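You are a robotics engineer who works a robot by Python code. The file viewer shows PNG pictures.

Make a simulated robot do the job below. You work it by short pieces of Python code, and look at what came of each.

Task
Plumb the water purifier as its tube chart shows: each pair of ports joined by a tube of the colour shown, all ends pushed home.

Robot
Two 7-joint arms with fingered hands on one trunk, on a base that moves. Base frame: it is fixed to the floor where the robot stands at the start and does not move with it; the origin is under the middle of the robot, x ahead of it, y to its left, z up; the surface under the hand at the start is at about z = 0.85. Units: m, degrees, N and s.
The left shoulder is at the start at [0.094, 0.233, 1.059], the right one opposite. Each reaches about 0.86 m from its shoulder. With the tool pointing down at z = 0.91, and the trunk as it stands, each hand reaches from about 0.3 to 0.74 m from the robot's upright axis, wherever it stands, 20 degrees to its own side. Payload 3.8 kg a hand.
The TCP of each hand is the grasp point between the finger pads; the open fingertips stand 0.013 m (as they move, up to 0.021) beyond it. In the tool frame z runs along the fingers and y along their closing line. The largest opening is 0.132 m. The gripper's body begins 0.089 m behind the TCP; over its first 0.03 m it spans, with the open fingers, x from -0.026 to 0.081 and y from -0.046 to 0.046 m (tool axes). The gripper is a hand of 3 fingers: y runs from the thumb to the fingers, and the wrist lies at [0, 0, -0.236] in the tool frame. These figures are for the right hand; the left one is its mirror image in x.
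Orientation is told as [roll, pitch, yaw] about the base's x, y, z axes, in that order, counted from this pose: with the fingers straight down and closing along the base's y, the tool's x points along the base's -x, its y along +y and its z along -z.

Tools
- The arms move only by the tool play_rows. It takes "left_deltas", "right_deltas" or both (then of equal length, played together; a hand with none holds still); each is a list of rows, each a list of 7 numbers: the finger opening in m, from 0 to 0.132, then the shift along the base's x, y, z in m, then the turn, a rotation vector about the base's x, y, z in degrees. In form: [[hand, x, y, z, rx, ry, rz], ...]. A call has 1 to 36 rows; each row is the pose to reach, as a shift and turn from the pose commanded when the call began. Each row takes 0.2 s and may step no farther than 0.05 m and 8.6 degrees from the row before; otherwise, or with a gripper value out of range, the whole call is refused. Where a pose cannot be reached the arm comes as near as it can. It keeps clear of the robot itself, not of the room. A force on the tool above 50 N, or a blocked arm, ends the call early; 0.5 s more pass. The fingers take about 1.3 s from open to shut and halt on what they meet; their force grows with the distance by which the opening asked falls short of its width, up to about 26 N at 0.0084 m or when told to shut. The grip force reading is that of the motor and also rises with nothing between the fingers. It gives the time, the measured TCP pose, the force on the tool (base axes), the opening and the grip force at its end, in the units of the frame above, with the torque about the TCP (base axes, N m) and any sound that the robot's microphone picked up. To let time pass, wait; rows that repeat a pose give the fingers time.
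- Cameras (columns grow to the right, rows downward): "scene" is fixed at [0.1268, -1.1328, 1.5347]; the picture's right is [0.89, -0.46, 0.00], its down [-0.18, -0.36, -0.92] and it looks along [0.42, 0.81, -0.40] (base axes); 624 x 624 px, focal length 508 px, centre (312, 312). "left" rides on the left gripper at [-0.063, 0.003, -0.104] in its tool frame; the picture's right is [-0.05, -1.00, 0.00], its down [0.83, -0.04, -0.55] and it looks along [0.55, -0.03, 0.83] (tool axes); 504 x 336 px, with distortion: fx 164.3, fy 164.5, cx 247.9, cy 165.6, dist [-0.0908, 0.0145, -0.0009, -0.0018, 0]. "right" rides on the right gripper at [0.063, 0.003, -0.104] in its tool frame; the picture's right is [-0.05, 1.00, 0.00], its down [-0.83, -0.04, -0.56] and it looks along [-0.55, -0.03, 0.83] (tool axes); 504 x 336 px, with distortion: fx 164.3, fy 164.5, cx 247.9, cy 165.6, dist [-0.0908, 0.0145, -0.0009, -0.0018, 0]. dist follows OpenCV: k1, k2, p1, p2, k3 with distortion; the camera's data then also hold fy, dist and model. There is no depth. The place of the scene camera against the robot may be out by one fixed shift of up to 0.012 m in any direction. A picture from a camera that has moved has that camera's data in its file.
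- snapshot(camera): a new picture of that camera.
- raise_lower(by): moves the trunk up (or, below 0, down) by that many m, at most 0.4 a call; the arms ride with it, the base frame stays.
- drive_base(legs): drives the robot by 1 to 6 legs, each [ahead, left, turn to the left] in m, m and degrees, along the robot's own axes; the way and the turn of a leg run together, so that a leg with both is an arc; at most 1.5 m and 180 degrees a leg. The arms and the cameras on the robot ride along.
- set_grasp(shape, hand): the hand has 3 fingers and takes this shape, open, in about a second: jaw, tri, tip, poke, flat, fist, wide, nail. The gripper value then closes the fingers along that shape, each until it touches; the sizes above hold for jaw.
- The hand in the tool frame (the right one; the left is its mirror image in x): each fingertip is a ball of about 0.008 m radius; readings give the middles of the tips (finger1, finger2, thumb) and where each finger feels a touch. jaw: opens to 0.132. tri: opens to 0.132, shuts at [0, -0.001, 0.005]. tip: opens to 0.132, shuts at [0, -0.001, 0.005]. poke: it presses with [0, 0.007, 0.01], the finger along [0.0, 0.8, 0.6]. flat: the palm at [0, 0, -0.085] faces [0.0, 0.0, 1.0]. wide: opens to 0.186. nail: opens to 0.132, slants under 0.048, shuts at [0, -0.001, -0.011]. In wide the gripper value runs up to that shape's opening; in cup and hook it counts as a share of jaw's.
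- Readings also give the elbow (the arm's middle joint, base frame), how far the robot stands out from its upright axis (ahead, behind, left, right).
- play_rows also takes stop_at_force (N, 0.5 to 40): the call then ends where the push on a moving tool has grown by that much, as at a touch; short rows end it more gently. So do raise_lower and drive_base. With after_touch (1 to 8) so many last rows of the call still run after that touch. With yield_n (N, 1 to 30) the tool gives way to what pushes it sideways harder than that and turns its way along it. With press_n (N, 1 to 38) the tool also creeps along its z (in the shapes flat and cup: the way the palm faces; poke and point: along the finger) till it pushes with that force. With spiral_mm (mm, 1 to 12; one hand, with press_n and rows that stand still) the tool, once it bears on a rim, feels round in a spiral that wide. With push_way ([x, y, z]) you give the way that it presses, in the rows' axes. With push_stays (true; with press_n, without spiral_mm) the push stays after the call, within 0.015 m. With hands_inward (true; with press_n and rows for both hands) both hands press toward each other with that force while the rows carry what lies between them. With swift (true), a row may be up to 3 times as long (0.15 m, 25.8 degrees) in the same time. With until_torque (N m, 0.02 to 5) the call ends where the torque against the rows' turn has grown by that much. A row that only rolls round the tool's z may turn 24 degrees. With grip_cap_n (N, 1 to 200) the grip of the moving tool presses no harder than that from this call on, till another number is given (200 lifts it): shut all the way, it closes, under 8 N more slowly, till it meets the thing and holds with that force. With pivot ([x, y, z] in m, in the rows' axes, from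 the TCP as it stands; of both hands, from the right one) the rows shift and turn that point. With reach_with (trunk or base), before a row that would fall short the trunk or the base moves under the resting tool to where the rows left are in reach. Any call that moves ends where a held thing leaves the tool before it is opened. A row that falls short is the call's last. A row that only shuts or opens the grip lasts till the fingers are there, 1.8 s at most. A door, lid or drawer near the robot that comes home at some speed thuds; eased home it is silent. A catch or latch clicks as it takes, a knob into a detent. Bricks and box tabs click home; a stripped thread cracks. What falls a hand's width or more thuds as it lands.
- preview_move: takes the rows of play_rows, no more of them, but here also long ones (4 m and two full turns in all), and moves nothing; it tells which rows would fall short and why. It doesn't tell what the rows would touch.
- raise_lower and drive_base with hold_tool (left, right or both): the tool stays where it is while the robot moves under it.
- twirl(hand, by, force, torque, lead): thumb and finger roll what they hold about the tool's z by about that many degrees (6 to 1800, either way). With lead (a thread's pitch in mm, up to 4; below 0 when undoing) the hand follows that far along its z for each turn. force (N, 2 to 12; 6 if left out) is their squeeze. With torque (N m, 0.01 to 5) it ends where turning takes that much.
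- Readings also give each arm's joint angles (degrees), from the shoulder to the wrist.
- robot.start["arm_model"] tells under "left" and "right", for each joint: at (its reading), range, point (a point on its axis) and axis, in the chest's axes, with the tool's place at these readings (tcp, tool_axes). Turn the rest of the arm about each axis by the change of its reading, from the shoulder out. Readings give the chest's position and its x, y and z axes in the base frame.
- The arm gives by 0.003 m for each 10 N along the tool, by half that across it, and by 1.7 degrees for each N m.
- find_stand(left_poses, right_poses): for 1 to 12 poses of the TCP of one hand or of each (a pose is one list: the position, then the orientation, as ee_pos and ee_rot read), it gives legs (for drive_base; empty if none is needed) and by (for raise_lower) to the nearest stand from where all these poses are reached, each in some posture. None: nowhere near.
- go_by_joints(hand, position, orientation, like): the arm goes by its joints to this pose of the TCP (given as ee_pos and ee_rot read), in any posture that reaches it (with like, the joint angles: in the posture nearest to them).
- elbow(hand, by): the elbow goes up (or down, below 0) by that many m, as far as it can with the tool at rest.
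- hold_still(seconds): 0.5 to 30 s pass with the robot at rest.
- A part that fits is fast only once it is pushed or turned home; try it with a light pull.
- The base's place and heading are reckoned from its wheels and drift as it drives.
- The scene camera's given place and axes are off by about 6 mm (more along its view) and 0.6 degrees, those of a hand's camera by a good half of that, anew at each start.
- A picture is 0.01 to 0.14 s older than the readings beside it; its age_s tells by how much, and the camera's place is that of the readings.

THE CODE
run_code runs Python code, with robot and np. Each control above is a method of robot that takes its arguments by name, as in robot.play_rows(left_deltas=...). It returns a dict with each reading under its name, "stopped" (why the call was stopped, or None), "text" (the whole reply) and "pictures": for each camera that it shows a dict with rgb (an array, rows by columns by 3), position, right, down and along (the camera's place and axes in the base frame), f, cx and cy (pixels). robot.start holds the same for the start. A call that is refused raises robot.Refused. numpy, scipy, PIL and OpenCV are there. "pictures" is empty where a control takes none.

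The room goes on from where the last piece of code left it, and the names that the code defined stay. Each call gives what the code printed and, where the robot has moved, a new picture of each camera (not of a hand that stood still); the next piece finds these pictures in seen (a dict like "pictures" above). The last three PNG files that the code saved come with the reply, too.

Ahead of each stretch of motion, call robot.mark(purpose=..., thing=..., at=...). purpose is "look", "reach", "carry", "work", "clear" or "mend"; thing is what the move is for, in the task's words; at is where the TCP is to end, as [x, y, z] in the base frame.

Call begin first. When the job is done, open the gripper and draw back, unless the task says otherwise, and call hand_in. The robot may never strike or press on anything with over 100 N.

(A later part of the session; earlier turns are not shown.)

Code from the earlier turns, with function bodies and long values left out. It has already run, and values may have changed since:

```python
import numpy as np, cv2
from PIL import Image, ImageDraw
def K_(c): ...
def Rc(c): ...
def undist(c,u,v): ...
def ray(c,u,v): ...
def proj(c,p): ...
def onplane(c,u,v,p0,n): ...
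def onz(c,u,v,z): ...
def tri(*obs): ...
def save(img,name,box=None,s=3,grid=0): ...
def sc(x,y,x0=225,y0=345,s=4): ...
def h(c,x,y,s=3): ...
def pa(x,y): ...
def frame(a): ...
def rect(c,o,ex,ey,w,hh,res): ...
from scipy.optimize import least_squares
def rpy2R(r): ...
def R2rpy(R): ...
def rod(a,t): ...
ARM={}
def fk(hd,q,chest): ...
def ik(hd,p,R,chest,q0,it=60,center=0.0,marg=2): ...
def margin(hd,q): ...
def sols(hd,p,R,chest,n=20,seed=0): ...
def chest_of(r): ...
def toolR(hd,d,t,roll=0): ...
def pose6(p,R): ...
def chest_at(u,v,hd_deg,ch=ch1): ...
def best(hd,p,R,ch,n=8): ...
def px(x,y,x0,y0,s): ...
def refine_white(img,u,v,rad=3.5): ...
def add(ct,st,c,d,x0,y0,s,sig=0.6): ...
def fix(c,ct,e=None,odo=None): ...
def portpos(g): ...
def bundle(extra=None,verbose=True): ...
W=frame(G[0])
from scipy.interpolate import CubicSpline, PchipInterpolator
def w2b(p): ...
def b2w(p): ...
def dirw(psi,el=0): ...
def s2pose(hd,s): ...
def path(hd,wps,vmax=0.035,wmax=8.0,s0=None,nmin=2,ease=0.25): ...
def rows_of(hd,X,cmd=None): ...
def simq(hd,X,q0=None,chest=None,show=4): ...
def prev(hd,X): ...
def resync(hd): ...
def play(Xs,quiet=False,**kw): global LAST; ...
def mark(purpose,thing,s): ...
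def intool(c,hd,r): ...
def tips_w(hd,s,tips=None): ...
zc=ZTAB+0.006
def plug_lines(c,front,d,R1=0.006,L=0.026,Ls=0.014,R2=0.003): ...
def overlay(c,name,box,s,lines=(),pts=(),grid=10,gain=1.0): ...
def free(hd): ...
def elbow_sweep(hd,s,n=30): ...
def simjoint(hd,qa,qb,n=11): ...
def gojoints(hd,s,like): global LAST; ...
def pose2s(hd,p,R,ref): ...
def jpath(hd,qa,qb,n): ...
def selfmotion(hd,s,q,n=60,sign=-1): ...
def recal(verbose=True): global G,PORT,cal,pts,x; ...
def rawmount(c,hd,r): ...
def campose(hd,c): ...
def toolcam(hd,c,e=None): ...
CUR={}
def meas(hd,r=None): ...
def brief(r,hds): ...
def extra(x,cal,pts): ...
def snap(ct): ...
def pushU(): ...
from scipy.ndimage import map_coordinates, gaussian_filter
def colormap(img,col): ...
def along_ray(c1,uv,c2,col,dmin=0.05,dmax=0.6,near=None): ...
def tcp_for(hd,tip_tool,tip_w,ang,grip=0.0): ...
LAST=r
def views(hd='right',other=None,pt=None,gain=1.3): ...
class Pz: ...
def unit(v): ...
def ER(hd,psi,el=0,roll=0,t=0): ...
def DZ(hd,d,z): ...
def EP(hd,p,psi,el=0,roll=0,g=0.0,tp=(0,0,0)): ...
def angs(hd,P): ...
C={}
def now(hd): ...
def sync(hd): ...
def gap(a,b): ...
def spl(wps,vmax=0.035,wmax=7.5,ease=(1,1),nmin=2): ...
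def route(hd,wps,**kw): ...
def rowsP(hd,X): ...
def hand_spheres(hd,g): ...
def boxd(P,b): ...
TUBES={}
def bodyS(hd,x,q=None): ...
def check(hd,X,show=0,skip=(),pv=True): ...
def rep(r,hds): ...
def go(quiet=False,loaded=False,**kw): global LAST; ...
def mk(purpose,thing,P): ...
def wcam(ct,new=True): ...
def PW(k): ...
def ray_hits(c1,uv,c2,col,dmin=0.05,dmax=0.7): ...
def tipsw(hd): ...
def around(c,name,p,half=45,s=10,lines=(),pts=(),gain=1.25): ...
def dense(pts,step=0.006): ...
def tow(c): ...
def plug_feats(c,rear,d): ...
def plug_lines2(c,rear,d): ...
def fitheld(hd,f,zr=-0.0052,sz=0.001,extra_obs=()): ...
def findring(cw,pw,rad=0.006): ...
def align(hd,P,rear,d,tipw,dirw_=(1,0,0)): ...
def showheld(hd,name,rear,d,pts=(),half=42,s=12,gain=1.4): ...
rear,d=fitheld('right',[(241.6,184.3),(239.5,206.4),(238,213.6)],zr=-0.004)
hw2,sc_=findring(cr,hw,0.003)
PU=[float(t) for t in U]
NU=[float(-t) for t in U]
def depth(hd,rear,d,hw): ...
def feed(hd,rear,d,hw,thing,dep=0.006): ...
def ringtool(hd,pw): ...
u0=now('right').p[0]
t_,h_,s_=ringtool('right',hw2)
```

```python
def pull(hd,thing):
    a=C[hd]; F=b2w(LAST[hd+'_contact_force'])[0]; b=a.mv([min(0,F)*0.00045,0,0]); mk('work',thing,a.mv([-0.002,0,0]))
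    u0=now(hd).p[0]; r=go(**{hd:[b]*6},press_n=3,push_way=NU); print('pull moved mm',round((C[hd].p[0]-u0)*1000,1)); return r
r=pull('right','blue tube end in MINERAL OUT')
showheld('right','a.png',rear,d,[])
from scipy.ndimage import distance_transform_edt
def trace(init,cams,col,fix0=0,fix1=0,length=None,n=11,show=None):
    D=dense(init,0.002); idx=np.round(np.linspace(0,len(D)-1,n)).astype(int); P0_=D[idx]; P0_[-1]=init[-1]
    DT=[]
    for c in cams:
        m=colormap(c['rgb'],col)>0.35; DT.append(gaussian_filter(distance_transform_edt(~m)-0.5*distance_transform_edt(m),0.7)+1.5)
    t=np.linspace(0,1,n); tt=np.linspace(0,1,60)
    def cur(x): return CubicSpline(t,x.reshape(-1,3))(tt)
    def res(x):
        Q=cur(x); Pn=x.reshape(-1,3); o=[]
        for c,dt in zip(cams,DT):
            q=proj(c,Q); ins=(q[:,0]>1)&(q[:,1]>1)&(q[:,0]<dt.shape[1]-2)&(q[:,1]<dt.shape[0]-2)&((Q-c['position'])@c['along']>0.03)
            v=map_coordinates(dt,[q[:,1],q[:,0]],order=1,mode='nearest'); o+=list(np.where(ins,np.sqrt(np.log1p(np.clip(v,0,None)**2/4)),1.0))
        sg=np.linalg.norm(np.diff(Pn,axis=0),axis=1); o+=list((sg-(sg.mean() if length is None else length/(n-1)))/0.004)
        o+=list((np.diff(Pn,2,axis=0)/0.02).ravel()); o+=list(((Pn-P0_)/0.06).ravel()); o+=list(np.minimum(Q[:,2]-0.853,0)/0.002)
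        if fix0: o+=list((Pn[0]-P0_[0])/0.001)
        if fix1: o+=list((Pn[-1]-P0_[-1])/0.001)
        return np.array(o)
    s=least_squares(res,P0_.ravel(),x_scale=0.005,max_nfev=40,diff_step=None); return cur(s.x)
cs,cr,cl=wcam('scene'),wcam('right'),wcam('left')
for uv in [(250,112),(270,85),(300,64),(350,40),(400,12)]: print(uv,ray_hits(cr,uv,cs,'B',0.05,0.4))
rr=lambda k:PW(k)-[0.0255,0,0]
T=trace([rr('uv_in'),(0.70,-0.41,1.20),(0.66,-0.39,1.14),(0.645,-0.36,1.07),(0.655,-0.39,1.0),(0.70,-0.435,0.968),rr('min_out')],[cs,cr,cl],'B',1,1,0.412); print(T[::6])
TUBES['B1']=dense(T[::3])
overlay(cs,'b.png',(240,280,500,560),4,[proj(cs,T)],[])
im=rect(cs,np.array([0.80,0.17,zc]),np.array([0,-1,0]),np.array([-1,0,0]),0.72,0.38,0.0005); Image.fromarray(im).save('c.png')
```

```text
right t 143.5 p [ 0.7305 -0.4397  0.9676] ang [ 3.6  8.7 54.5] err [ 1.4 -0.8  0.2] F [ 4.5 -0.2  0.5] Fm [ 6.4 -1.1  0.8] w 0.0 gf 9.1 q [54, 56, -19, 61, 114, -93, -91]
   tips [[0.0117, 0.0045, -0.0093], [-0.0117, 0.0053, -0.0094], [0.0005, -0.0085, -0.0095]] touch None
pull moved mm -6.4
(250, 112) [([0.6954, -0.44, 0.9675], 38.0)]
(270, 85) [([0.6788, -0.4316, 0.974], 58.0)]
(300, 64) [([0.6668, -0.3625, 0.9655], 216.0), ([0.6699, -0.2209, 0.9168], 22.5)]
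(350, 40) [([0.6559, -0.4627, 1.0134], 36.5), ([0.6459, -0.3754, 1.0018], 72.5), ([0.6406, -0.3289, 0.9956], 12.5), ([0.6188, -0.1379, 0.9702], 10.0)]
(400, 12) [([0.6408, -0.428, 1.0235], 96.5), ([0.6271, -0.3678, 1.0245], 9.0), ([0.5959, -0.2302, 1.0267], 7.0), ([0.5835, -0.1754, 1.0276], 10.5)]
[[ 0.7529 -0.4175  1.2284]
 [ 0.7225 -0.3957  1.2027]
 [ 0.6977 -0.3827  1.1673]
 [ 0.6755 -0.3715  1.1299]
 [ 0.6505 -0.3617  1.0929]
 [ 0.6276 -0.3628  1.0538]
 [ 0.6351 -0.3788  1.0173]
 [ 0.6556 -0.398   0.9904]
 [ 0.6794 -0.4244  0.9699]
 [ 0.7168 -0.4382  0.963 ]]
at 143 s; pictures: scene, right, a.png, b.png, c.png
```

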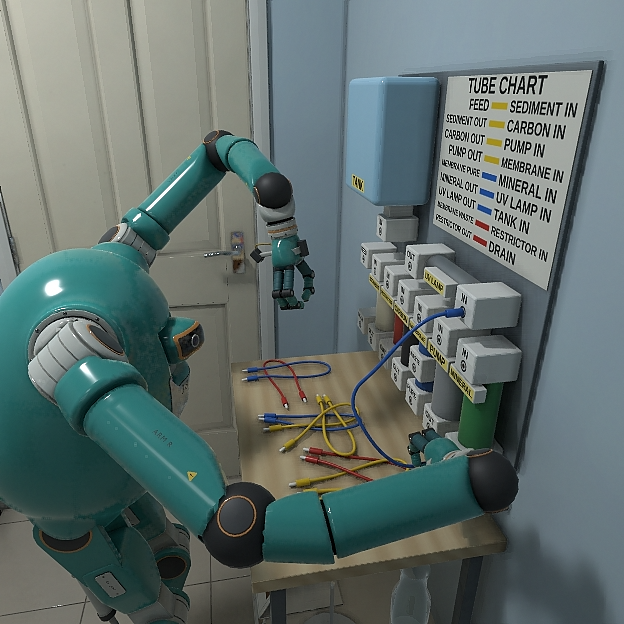

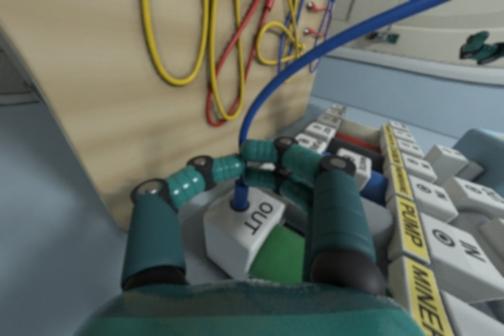

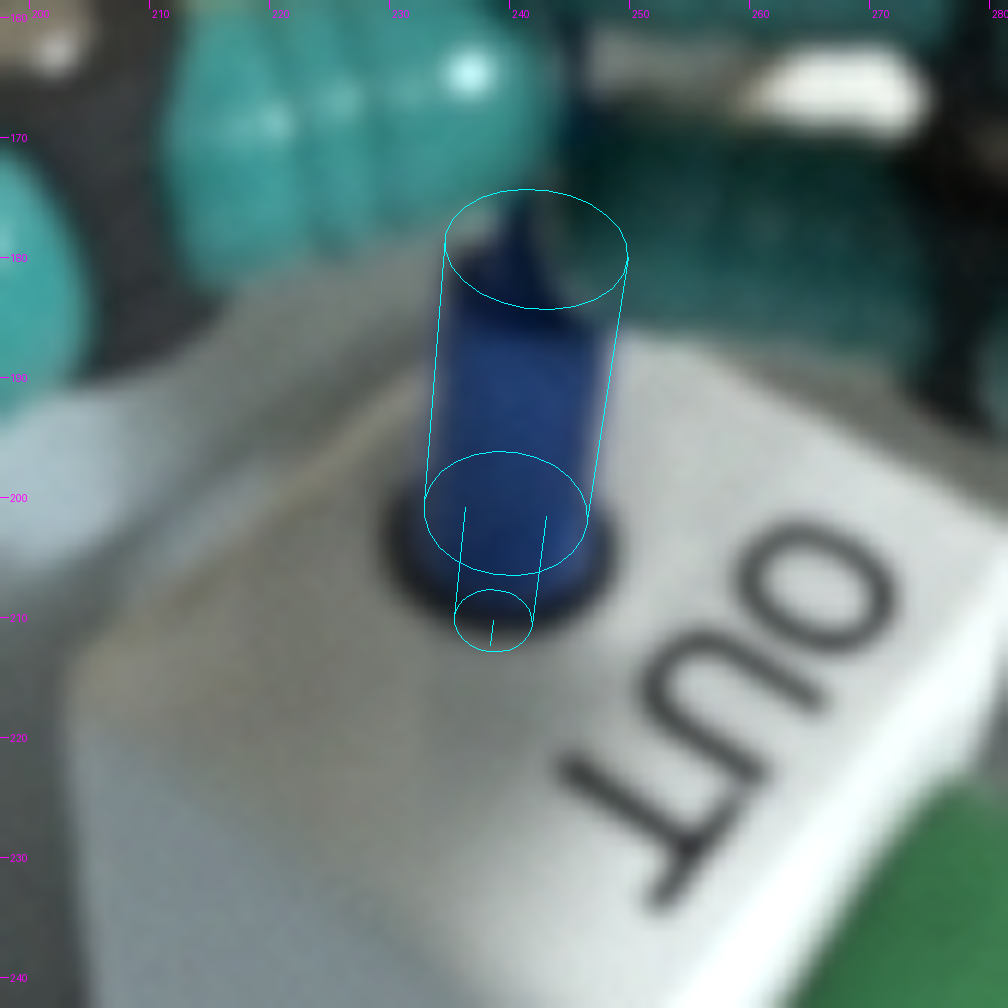

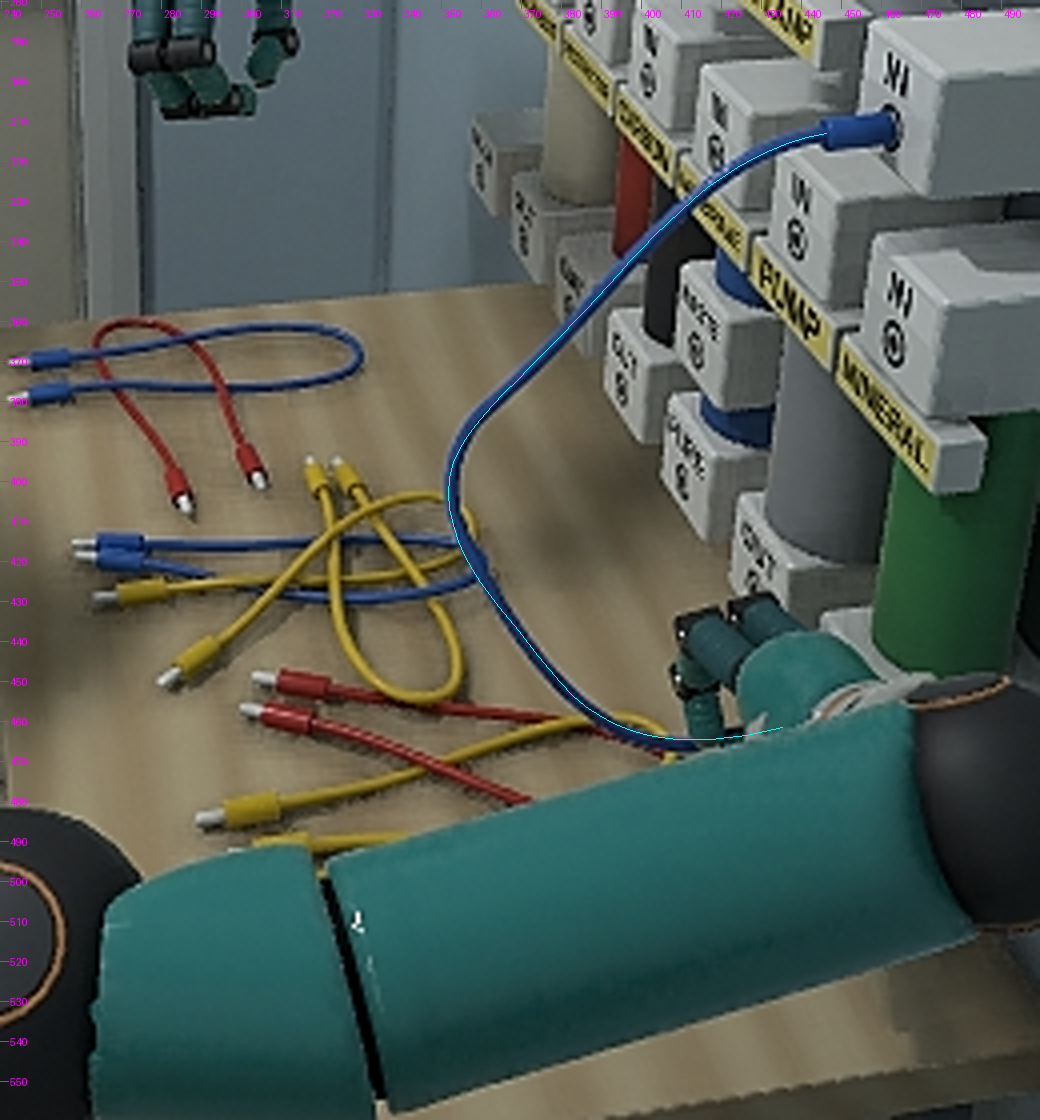

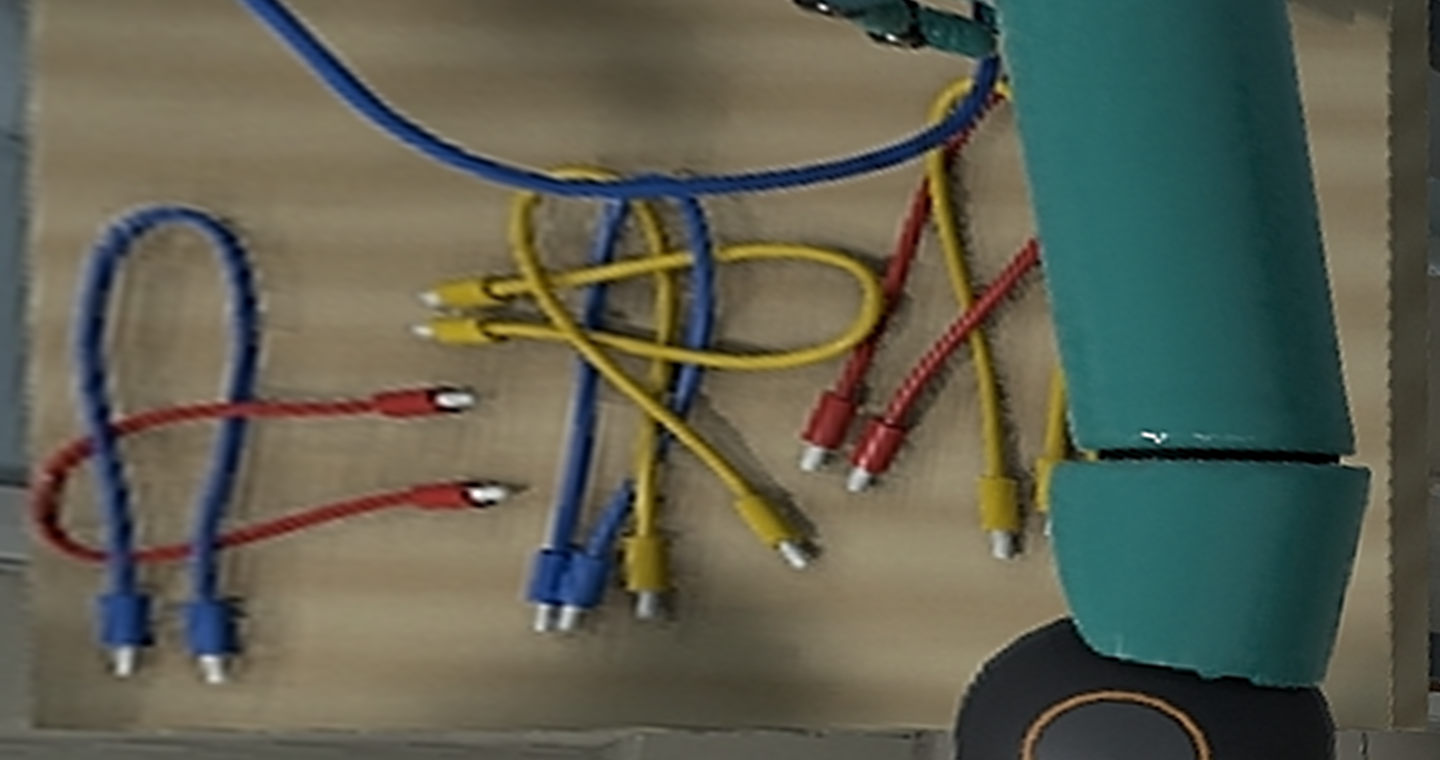

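```python
import inspect
cs=wcam('scene'); cr=wcam('right'); cl=wcam('left')
Image.fromarray(cs['rgb']).resize((1248,1248),Image.BICUBIC).save('a.png')
Image.fromarray(cr['rgb']).resize((1260,840),Image.BICUBIC).save('b.png')
Image.fromarray(cl['rgb']).resize((1260,840),Image.BICUBIC).save('c.png')
print(TUBES.keys()); print(LAST['text'])
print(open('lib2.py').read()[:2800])
```

```text
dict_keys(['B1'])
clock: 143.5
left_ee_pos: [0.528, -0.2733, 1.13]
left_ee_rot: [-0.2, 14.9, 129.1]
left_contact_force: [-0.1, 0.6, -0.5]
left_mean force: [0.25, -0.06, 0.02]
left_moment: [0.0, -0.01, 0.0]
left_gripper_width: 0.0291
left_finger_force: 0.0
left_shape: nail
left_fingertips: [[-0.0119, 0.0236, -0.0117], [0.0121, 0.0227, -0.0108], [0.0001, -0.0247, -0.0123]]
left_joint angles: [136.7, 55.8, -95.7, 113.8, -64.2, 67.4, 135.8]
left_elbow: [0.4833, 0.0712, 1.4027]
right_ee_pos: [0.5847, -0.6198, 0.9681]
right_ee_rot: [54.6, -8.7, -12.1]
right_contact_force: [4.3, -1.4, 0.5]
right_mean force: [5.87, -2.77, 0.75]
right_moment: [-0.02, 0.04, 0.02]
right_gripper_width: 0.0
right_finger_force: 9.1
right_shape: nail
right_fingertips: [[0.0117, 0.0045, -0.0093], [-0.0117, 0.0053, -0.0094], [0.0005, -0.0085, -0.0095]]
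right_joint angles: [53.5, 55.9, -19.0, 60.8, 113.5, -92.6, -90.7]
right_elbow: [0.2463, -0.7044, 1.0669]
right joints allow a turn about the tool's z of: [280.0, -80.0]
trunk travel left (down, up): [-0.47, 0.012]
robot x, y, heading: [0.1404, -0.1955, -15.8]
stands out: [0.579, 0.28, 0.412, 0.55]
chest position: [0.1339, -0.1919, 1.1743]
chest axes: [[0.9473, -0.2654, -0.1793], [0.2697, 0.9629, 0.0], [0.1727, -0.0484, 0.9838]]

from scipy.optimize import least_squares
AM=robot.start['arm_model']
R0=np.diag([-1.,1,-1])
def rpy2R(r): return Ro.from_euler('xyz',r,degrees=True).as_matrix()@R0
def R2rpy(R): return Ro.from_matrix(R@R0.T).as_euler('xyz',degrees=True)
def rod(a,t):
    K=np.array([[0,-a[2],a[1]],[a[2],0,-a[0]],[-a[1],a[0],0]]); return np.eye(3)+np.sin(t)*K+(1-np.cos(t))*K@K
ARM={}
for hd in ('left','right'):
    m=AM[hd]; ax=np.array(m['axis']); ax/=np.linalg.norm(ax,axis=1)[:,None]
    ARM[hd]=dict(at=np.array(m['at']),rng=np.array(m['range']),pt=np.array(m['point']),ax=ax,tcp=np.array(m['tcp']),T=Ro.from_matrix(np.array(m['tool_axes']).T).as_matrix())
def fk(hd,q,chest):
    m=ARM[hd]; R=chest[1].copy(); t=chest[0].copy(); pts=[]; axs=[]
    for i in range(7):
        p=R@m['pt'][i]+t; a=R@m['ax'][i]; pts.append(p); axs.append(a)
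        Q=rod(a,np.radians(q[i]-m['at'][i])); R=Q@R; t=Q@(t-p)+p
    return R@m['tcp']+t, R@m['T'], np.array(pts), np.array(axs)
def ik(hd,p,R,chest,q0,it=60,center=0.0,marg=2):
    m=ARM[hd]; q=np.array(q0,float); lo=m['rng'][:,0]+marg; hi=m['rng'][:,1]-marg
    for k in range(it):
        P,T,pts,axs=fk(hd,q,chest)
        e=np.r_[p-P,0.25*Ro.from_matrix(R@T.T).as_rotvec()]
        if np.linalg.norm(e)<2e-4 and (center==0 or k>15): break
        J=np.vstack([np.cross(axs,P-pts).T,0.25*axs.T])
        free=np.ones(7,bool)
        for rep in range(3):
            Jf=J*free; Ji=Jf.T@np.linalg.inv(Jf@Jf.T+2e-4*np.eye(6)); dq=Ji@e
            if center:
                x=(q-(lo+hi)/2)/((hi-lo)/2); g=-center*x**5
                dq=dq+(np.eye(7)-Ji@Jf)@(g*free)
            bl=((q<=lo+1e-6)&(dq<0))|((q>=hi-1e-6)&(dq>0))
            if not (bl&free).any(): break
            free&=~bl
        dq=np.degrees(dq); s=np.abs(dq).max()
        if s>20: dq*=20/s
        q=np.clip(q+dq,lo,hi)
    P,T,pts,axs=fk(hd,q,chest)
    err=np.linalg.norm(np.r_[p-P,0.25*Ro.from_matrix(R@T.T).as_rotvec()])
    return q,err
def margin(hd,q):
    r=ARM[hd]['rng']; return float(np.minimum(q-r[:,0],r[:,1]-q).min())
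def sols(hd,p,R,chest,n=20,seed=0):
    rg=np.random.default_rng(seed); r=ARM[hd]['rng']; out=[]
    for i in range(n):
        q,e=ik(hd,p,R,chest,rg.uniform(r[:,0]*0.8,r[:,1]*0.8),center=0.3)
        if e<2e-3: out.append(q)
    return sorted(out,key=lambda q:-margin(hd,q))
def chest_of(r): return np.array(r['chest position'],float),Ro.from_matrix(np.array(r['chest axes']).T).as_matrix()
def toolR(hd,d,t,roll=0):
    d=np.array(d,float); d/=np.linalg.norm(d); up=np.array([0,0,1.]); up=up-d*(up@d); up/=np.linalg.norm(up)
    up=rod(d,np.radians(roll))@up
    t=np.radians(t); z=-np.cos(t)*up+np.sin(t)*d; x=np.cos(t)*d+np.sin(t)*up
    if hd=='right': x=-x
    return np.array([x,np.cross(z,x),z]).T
at 143 s; pictures: a.png, b.png, c.png
```

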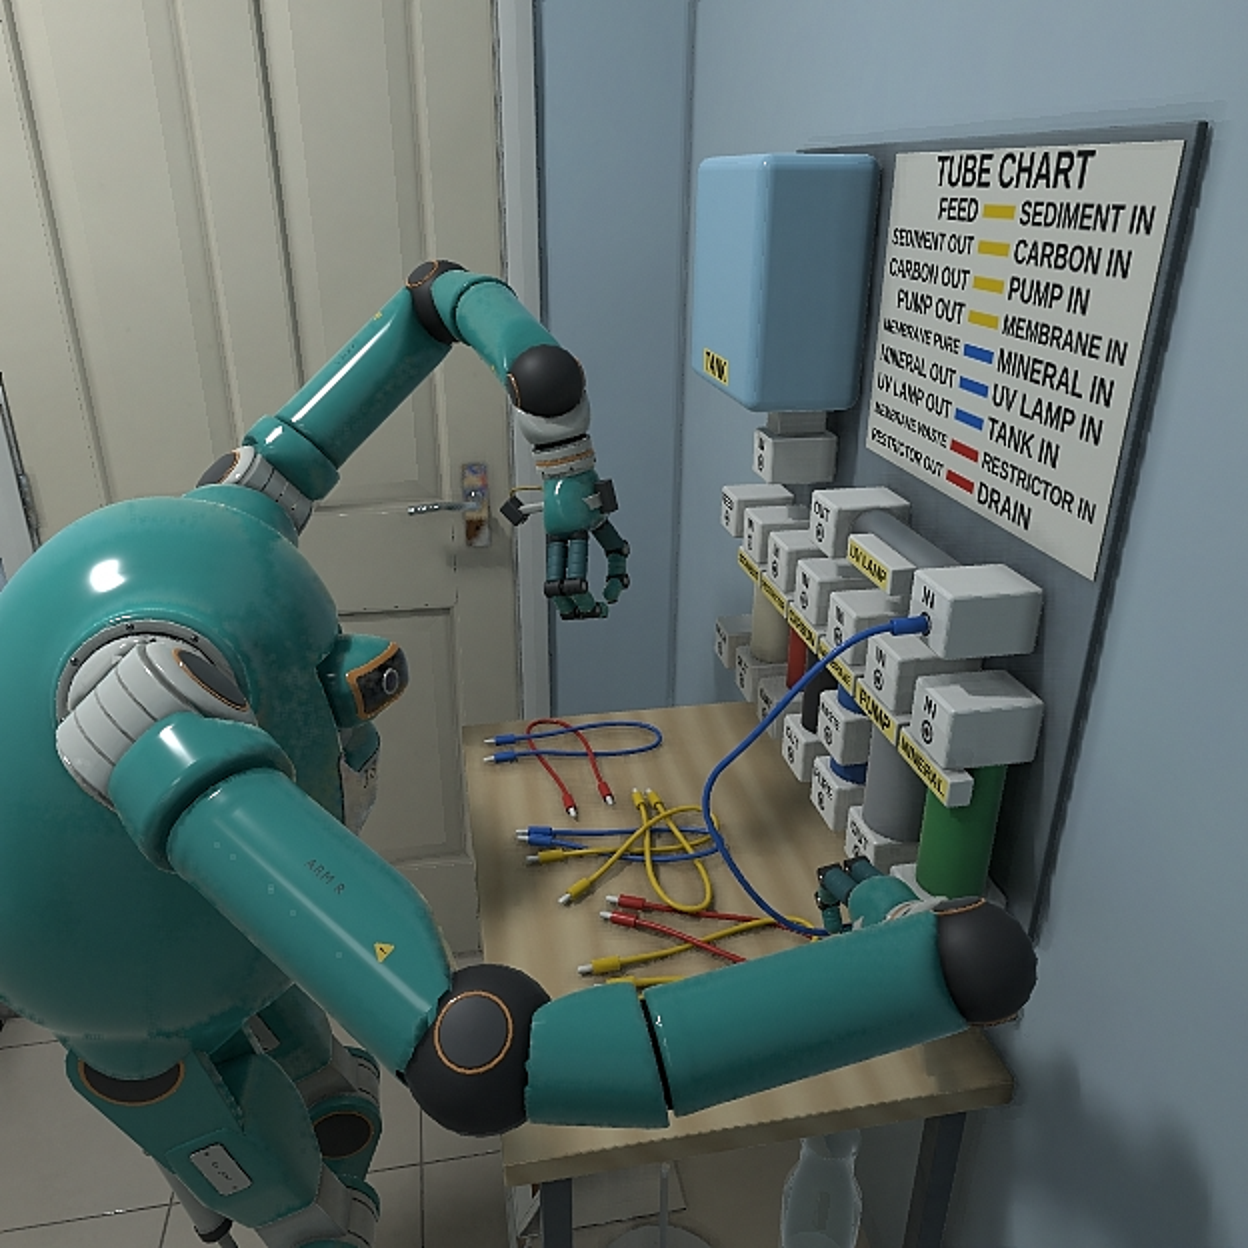

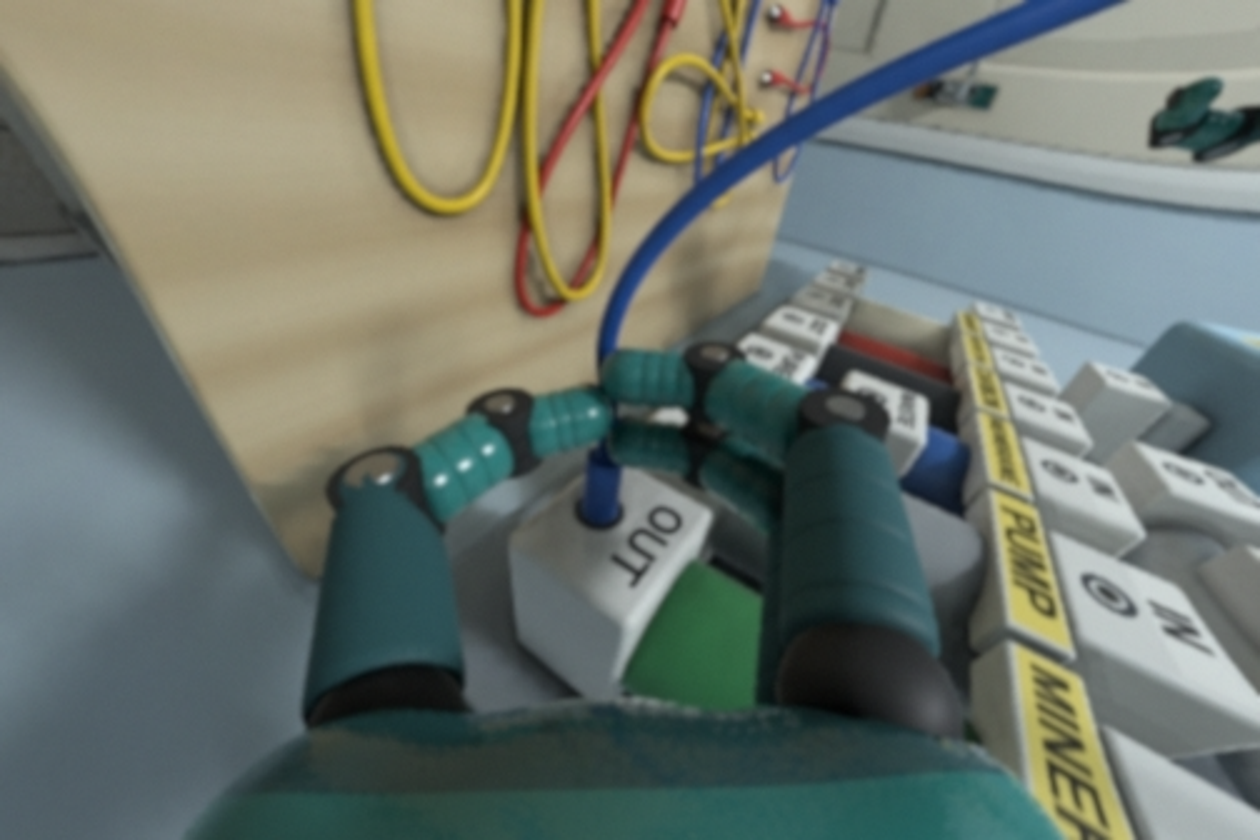

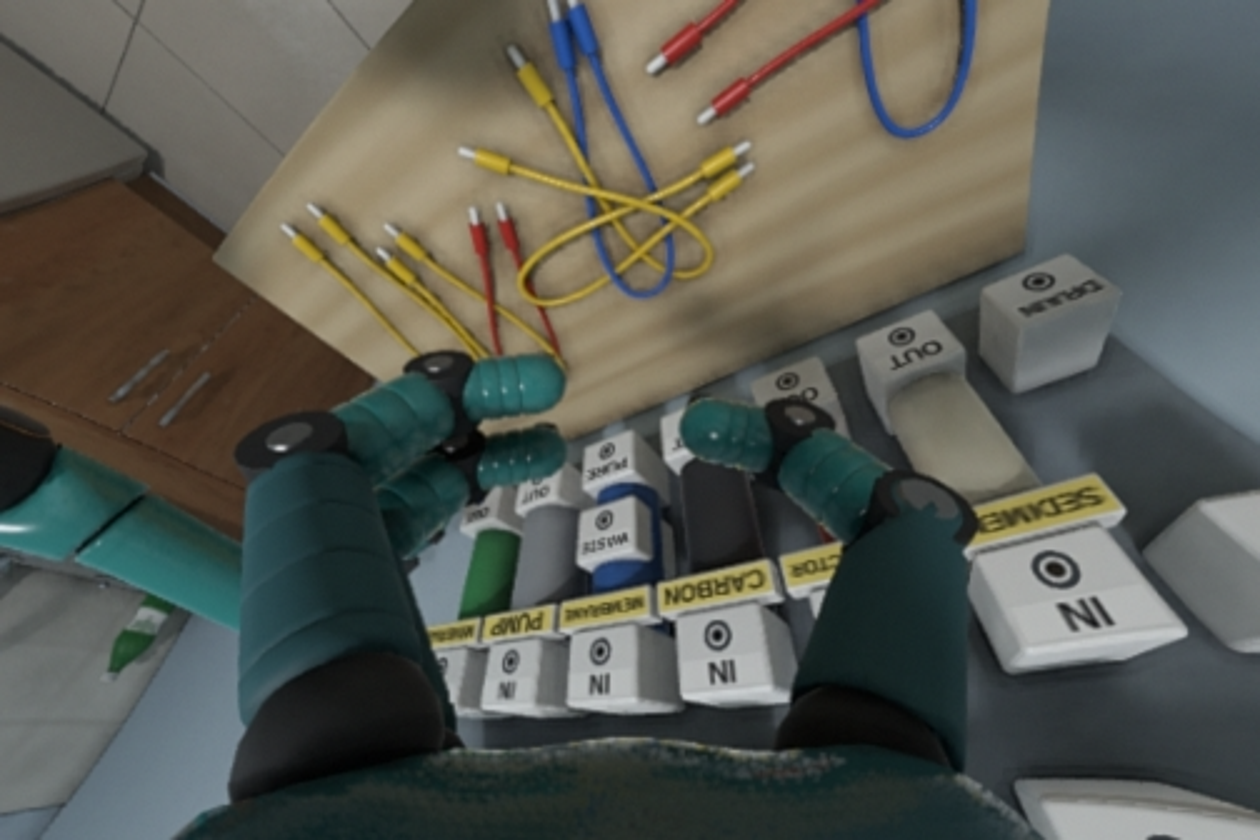

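```python
print(ARM['right']['rng'].tolist(), ARM['left']['rng'].tolist())
print(TUBES['B1'][::6].round(3).tolist())
def top(c,name,u0,u1,v0,v1,res=0.0004,z=None,gain=1.15,step=0.02,pts=(),lines=()):
    z=zc if z is None else z
    im=rect(c,np.array([u1,v1,z]),np.array([0,-1.,0]),np.array([-1.,0,0]),v1-v0,u1-u0,res)
    I=Image.fromarray(np.clip(im*gain,0,255).astype(np.uint8)); d=ImageDraw.Draw(I)
    f=lambda u,v:((v1-v)/res,(u1-u)/res)
    for u in np.arange(np.ceil(u0/step)*step,u1,step):
        y=f(u,0)[1]; d.line([0,y,8,y],fill=(255,255,255)); d.text((10,y-5),'%.3f'%u,fill=(255,255,255))
        for v in np.arange(np.ceil(v0/step)*step,v1,step):
            x=f(u,v)[0]; d.ellipse([x-1,y-1,x+1,y+1],fill=(255,255,255))
    for v in np.arange(np.ceil(v0/step)*step,v1,step):
        x=f(0,v)[0]; d.line([x,0,x,8],fill=(255,255,255)); d.text((x-14,10),'%.3f'%v,fill=(255,255,255))
    for p in pts:
        x,y=f(p[0],p[1]); d.line([x-7,y,x+7,y],fill=(0,255,0)); d.line([x,y-7,x,y+7],fill=(0,255,0))
    for l in lines: d.line([f(p[0],p[1]) for p in l],fill=(0,255,255))
    I.save(name); return lambda x,y:np.array([u1-y*res,v1-x*res,z])
top(cl,'a.png',0.42,0.80,-0.48,0.12,0.0005,step=0.04)
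top(cl,'b.png',0.46,0.72,-0.28,-0.02,0.00025)
hd='right'; a=C[hd]; o=a.mv([0.0008,0,0],g=0.026)
b=o.mv([0,0,0],t=[0,0,-0.03])
w1=EP(hd,[0.665,-0.505,0.99],-12,5,42,0.024); w2=EP(hd,[0.565,-0.515,0.975],-80,0,15,0.022); w3=EP(hd,[0.525,-0.455,0.935],-150,0,3,0.02); w4=EP(hd,[0.524,-0.4165,0.885],-177,0,2,0.02)
X=[a.mv([0.0008,0,0],g=0.02),o]+spl([o,b,w1,w2,w3,w4])
check(hd,X,show=3)
```

```text
[[-66.0, 170.0], [-23.0, 147.0], [-147.0, 147.0], [2.0, 144.0], [-164.0, 164.0], [-115.0, 115.0], [-172.0, 172.0]] [[-66.0, 170.0], [-23.0, 147.0], [-147.0, 147.0], [2.0, 144.0], [-164.0, 164.0], [-115.0, 115.0], [-172.0, 172.0]]
[[0.753, -0.417, 1.228], [0.729, -0.399, 1.209], [0.707, -0.388, 1.183], [0.689, -0.378, 1.153], [0.671, -0.369, 1.123], [0.651, -0.362, 1.094], [0.631, -0.361, 1.064], [0.629, -0.372, 1.031], [0.645, -0.387, 1.003], [0.664, -0.409, 0.981], [0.689, -0.43, 0.966], [0.723, -0.439, 0.963]]
   0 [54, 56, -20, 61, 114, -92, -91] 0.0
   3 [52, 62, -19, 64, 115, -91, -86] 0.0
   6 [29, 80, -9, 95, 114, -75, -60] 0.0
   9 [13, 91, 0, 111, 108, -64, -30] 0.0
   12 [5, 101, 4, 121, 99, -60, 3] 0.0
   15 [22, 101, -10, 128, 91, -70, 34] 0.0
   18 [33, 97, -19, 131, 87, -80, 62] 0.0
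   21 [44, 92, -30, 133, 87, -87, 90] 0.0
   24 [54, 87, -42, 133, 87, -89, 117] 0.0
   27 [59, 81, -53, 132, 83, -87, 144] 0.0
   29 [60, 78, -57, 131, 80, -86, 154] 0.0001
right rows 30 margin 11 ikerr 0.0001 q end [60, 78, -57, 131, 80, -86, 154] {'unit': (0.029, 0, 9), 'B1': (0.007, 0, 18)}
   every row is in reach
at 143 s; pictures: scene, a.png, b.png
```

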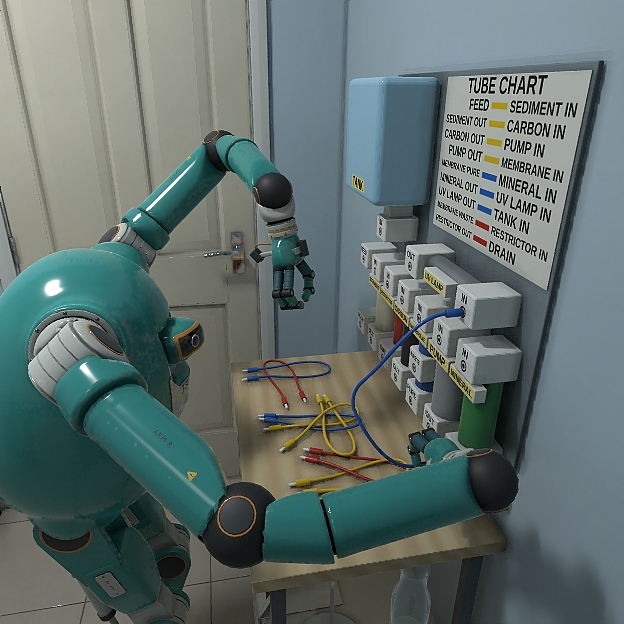

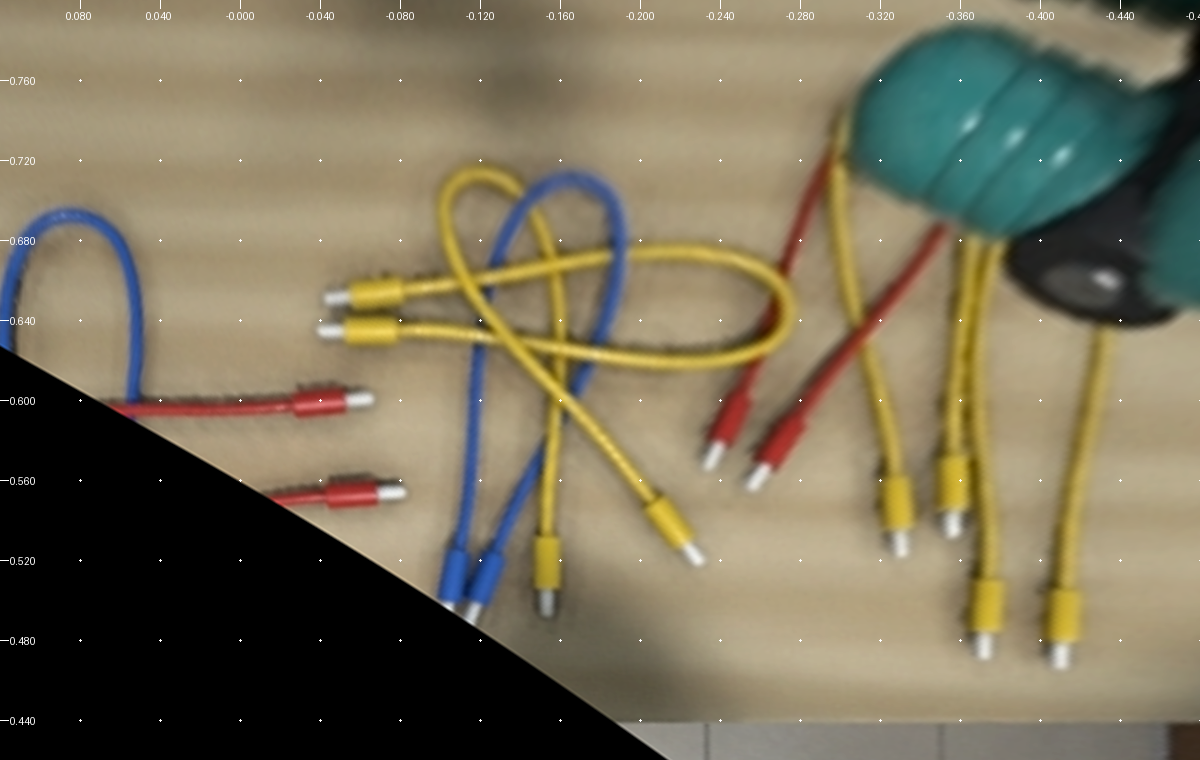

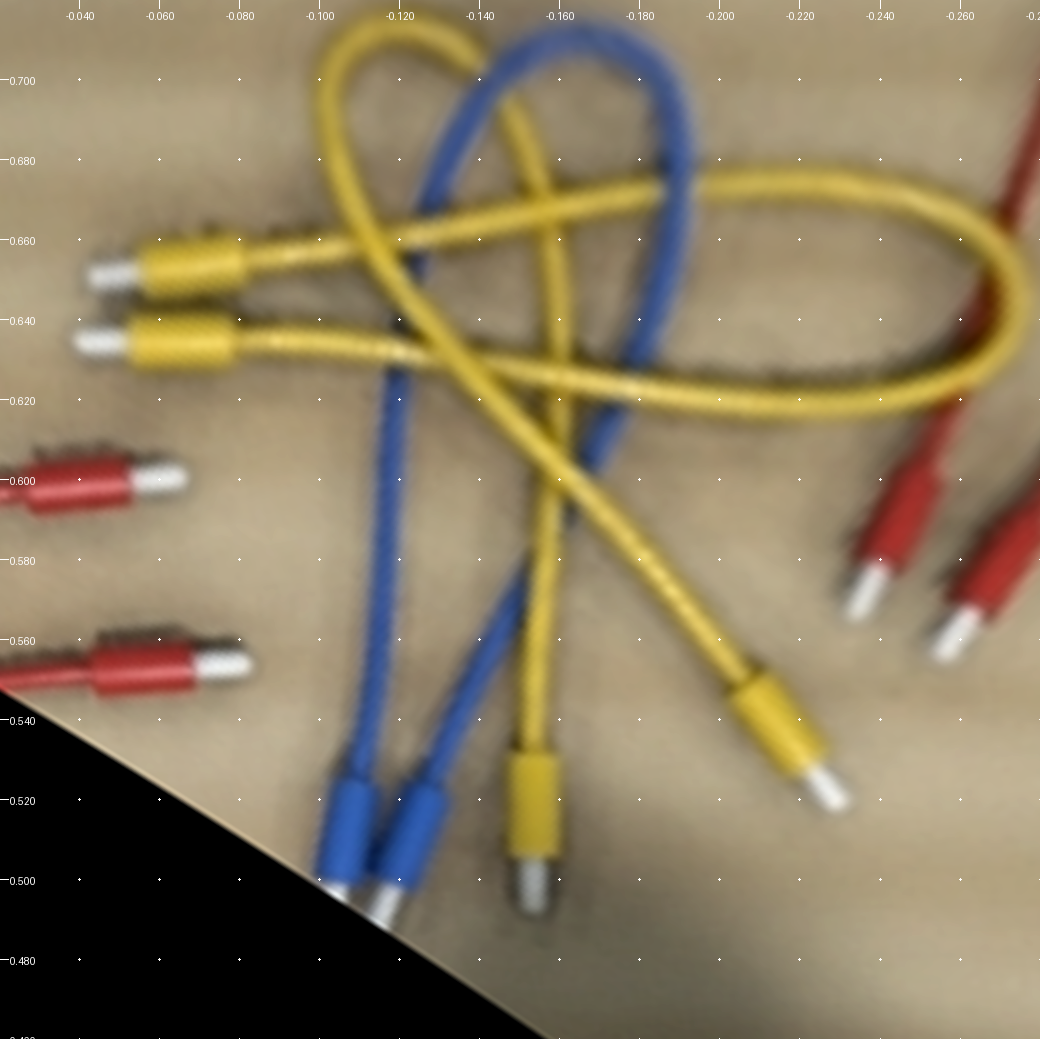

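```python
w4=EP(hd,[0.525,-0.4150,0.876],-184+360*0,0,2,0.019)
w3=EP(hd,[0.525,-0.445,0.925],-155,0,3,0.02)
X=[a.mv([0.0008,0,0],g=0.02),o]+spl([o,b,w1,w2,w3,w4])
ok=check(hd,X)
if ok:
    mk('clear','blue tube at MINERAL OUT',w1); r=go(right=X[:7],quiet=True,loaded=True) if False else None
    mk('reach','yellow tube (PUMP OUT - MEMBRANE IN), first end',w4); r=go(right=X)
    cr=wcam('right'); 
    f=top(cr,'a.png',0.45,0.60,-0.49,-0.33,0.00016,step=0.01,pts=tipsw('right'))
```

```text
right rows 31 margin 10 ikerr 0.0001 q end [60, 77, -58, 131, 79, -85, 161] {'table': (0.028, 30, 18), 'unit': (0.029, 0, 9), 'B1': (0.007, 0, 18)}
   every row is in reach
right t 152.0 p [ 0.5217 -0.4139  0.8765] ang [176.1  -0.2   2. ] err [-3.3  1.1  0.5] F [ 0.6 -0.4 -0.5] Fm  w 0.0194 gf 0.0 q [-53, 147, 42, 124, 98, -46, 159]
at 152 s; pictures: scene, right, a.png
```

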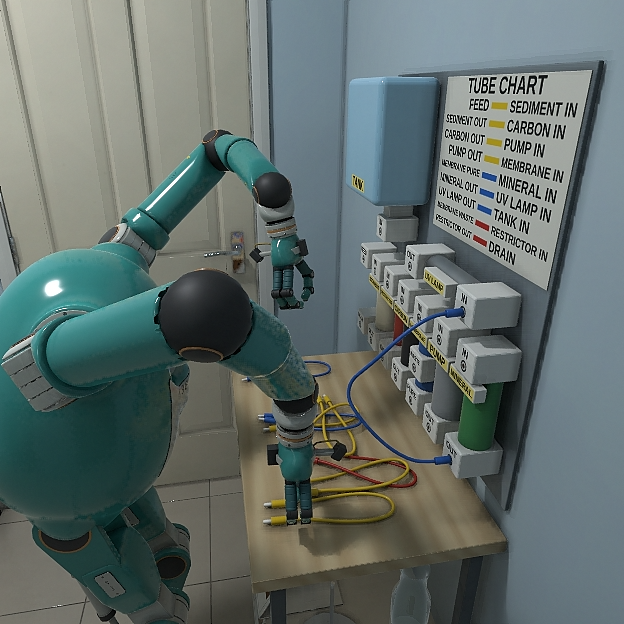

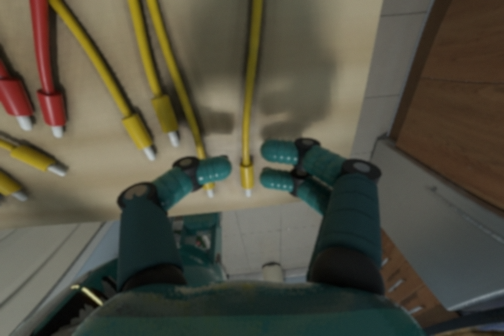

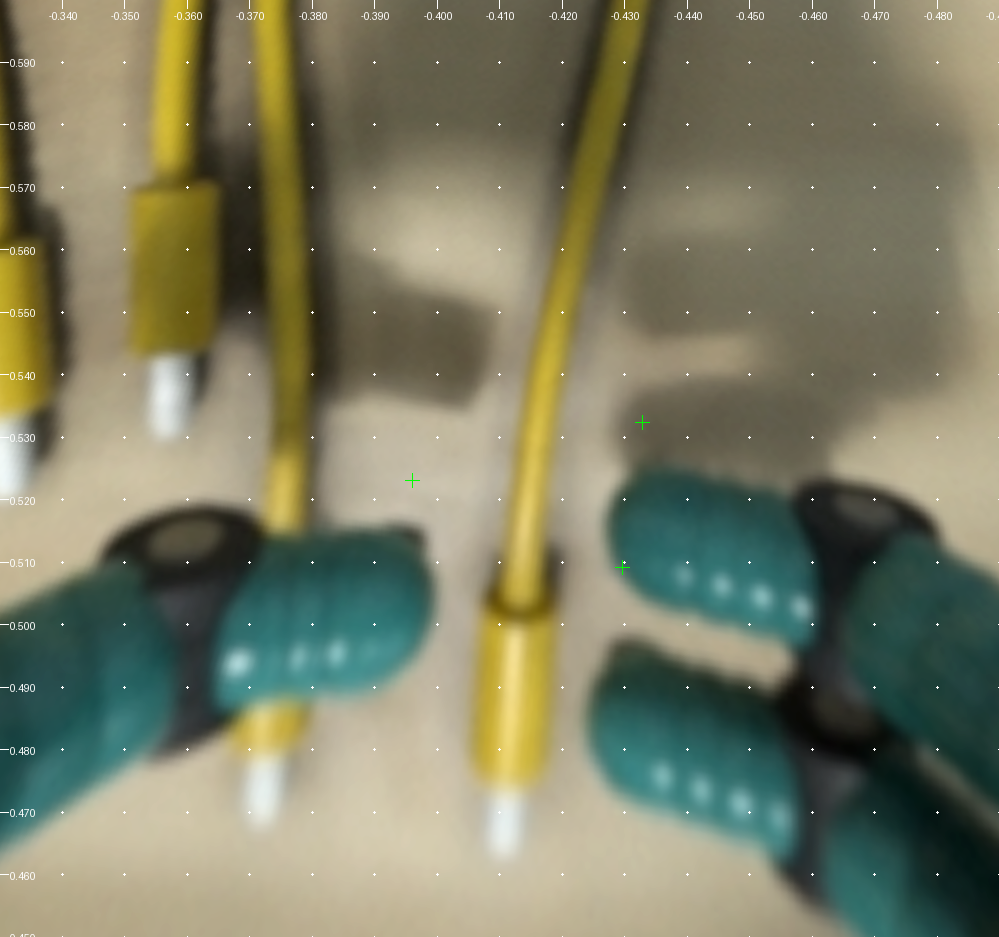

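```python
print(LAST['right_elbow'], b2w(LAST['right_elbow']).round(3))
cs=wcam('scene'); 
hw=PW('pump_out')
g0=EP(hd,[0.522,-0.4152,0.8478],175.5,0,2,0.0)
c1=g0.mv([0,0,0.04]); c2=EP(hd,[0.515,-0.39,0.97],-140,0,0,0); c3=EP(hd,[0.53,-0.325,1.02],-75,0,-5,0); c4=EP(hd,[0.60,-0.29,1.0],-25,0,-14,0); c5=EP(hd,[0.67,-0.325,0.972],-8,0,-20,0); c6=EP(hd,[0.695,-0.354,0.966],-8,0,-20,0); c7=EP(hd,[0.735,-0.354,0.966],-8,0,-20,0)
X=route(hd,[g0])+spl([g0,c1,c2,c3,c4,c5,c6,c7])
check(hd,X,show=3)
```

```text
[0.2313, -0.6646, 1.3268] [ 0.402 -0.578  1.327]
   0 [-62, 145, 50, 122, 92, -48, 161] 0.0001
   3 [-52, 144, 45, 124, 99, -49, 153] 0.0001
   6 [-43, 140, 46, 127, 108, -56, 128] 0.0
   9 [-40, 139, 50, 127, 113, -60, 105] 0.0
   12 [-41, 142, 56, 124, 118, -64, 83] 0.0
   15 [-45, 145, 64, 120, 121, -69, 62] 0.0001
   18 [-64, 145, 87, 117, 113, -81, 46] 0.0127
   21 [-64, 145, 86, 116, 112, -80, 24] 0.0485
   24 [-64, 145, 84, 114, 107, -78, 0] 0.0852
   27 [-64, 145, 77, 107, 99, -74, -23] 0.1075
   30 [-64, 145, 75, 101, 97, -70, -32] 0.1275
right rows 31 margin 2 ikerr 0.1275 q end [-64, 145, 75, 101, 97, -70, -32] {'table': (-0.0, 1, 18), 'unit': (-0.009, 30, 36), 'uv': (-0.009, 30, 36), 'B1': (0.013, 26, 24)}
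   right hand would fall short: row 19, 20, 21, 22, 23, 24, 25, 26, 27, 28, 29, 30, 31 (row 19: joint 1, 2 at its end (1 is at the shoulder); short by 0.005 m and 4.0 degrees; another posture of the arm reaches the last pose; with reach_with the robot looks for a place from which the rows are in reach)
at 152 s; pictures: scene
```

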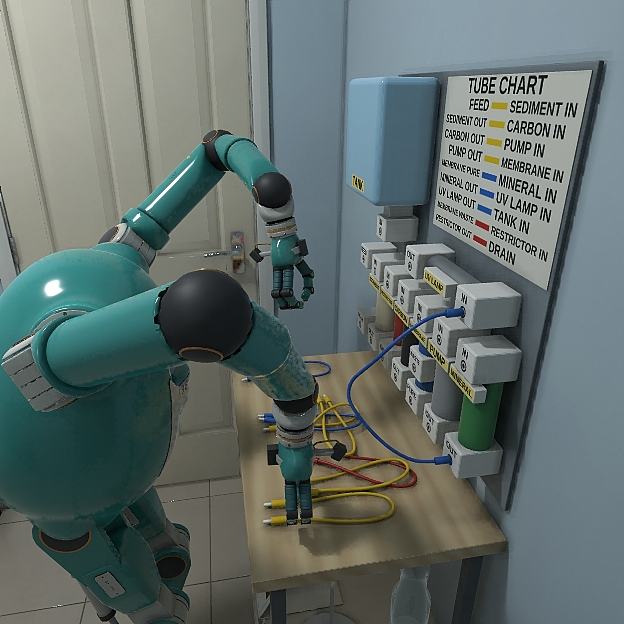

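```python
P_,T_,pts_,axs_=fk('right',np.array(LAST['right_joint angles'],float),chest_of(LAST))
print('axis1',(W.T@axs_[0]).round(3),'sh',b2w(pts_[1]).round(3),'el',b2w(pts_[3]).round(3),'wr',b2w(pts_[5]).round(3))
def pv(hd,X):
    Y=X if len(X)<=36 else [X[i] for i in np.round(np.linspace(0,len(X)-1,36)).astype(int)]
    return robot.preview_move(**{hd+'_deltas':rowsP(hd,Y)})['text']
for (u,v,z,ro) in [(0.55,-0.52,0.97,10),(0.56,-0.54,0.97,15),(0.56,-0.56,0.95,15),(0.58,-0.54,0.92,25),(0.55,-0.56,1.03,10),(0.57,-0.58,0.97,15),(0.54,-0.56,0.90,15),(0.55,-0.60,1.0,0)]:
    m1=EP(hd,[u,v,z],-90,0,0,0).rot([ro,0,0],None) if False else EP(hd,[u,v,z],-90,-ro*0,0,0)
    m1=Pz(m1.p,rod(np.array([1.,0,0]),np.radians(ro))@m1.R,0)
    m2=EP(hd,[0.53,-0.38,1.0],-45,0,-5,0)
    X=route(hd,[g0])+spl([g0,c1,m1,m2,c4,c5,c6,c7])
    print((u,v,z,ro),m1.at([0,0,-0.236]).round(3),len(X),pv(hd,X)[:150])
```

```text
axis1 [ 0.054 -0.955  0.291] sh [ 0.185 -0.388  1.18 ] el [ 0.403 -0.579  1.324] wr [ 0.521 -0.405  1.111]
(0.55, -0.52, 0.97, 10) [ 0.55  -0.561  1.202] 32 right hand would fall short: row 24, 25, 26, 27, 28, 29, 30, 31, 32 (row 24: joint 1, 2 at its end (1 is at the shoulder); short by 0.017 m and 3.0 de
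(0.56, -0.54, 0.97, 15) [ 0.56  -0.601  1.198] 32 right hand would fall short: row 24, 25, 26, 27, 28, 29, 30, 31, 32 (row 24: joint 1, 2 at its end (1 is at the shoulder); short by 0.015 m and 3.0 de
(0.56, -0.56, 0.95, 15) [ 0.56  -0.621  1.178] 32 right hand would fall short: row 24, 25, 26, 27, 28, 29, 30, 31, 32 (row 24: joint 1, 2 at its end (1 is at the shoulder); short by 0.013 m and 2.0 de
(0.58, -0.54, 0.92, 25) [ 0.58  -0.64   1.134] 33 right hand would fall short: row 25, 26, 27, 28, 29, 30, 31, 32, 33 (row 25: joint 1, 2 at its end (1 is at the shoulder); short by 0.018 m and 3.0 de
(0.55, -0.56, 1.03, 10) [ 0.55  -0.601  1.262] 32 right hand would fall short: row 24, 25, 26, 27, 28, 29, 30, 31, 32 (row 24: joint 1, 2 at its end (1 is at the shoulder); short by 0.015 m and 3.0 de
(0.57, -0.58, 0.97, 15) [ 0.57  -0.641  1.198] 33 right hand would fall short: row 25, 26, 27, 28, 29, 30, 31, 32, 33 (row 25: joint 1, 2 at its end (1 is at the shoulder); short by 0.019 m and 3.0 de
(0.54, -0.56, 0.9, 15) [ 0.54  -0.621  1.128] 33 right hand would fall short: row 25, 26, 27, 28, 29, 30, 31, 32, 33 (row 25: joint 1, 2 at its end (1 is at the shoulder); short by 0.019 m and 3.0 de
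(0.55, -0.6, 1.0, 0) [ 0.55  -0.6    1.236] 33 right hand would fall short: row 25, 26, 27, 28, 29, 30, 31, 32, 33 (row 25: joint 1, 2 at its end (1 is at the shoulder); short by 0.019 m and 3.0 de
at 152 s; pictures: scene
```

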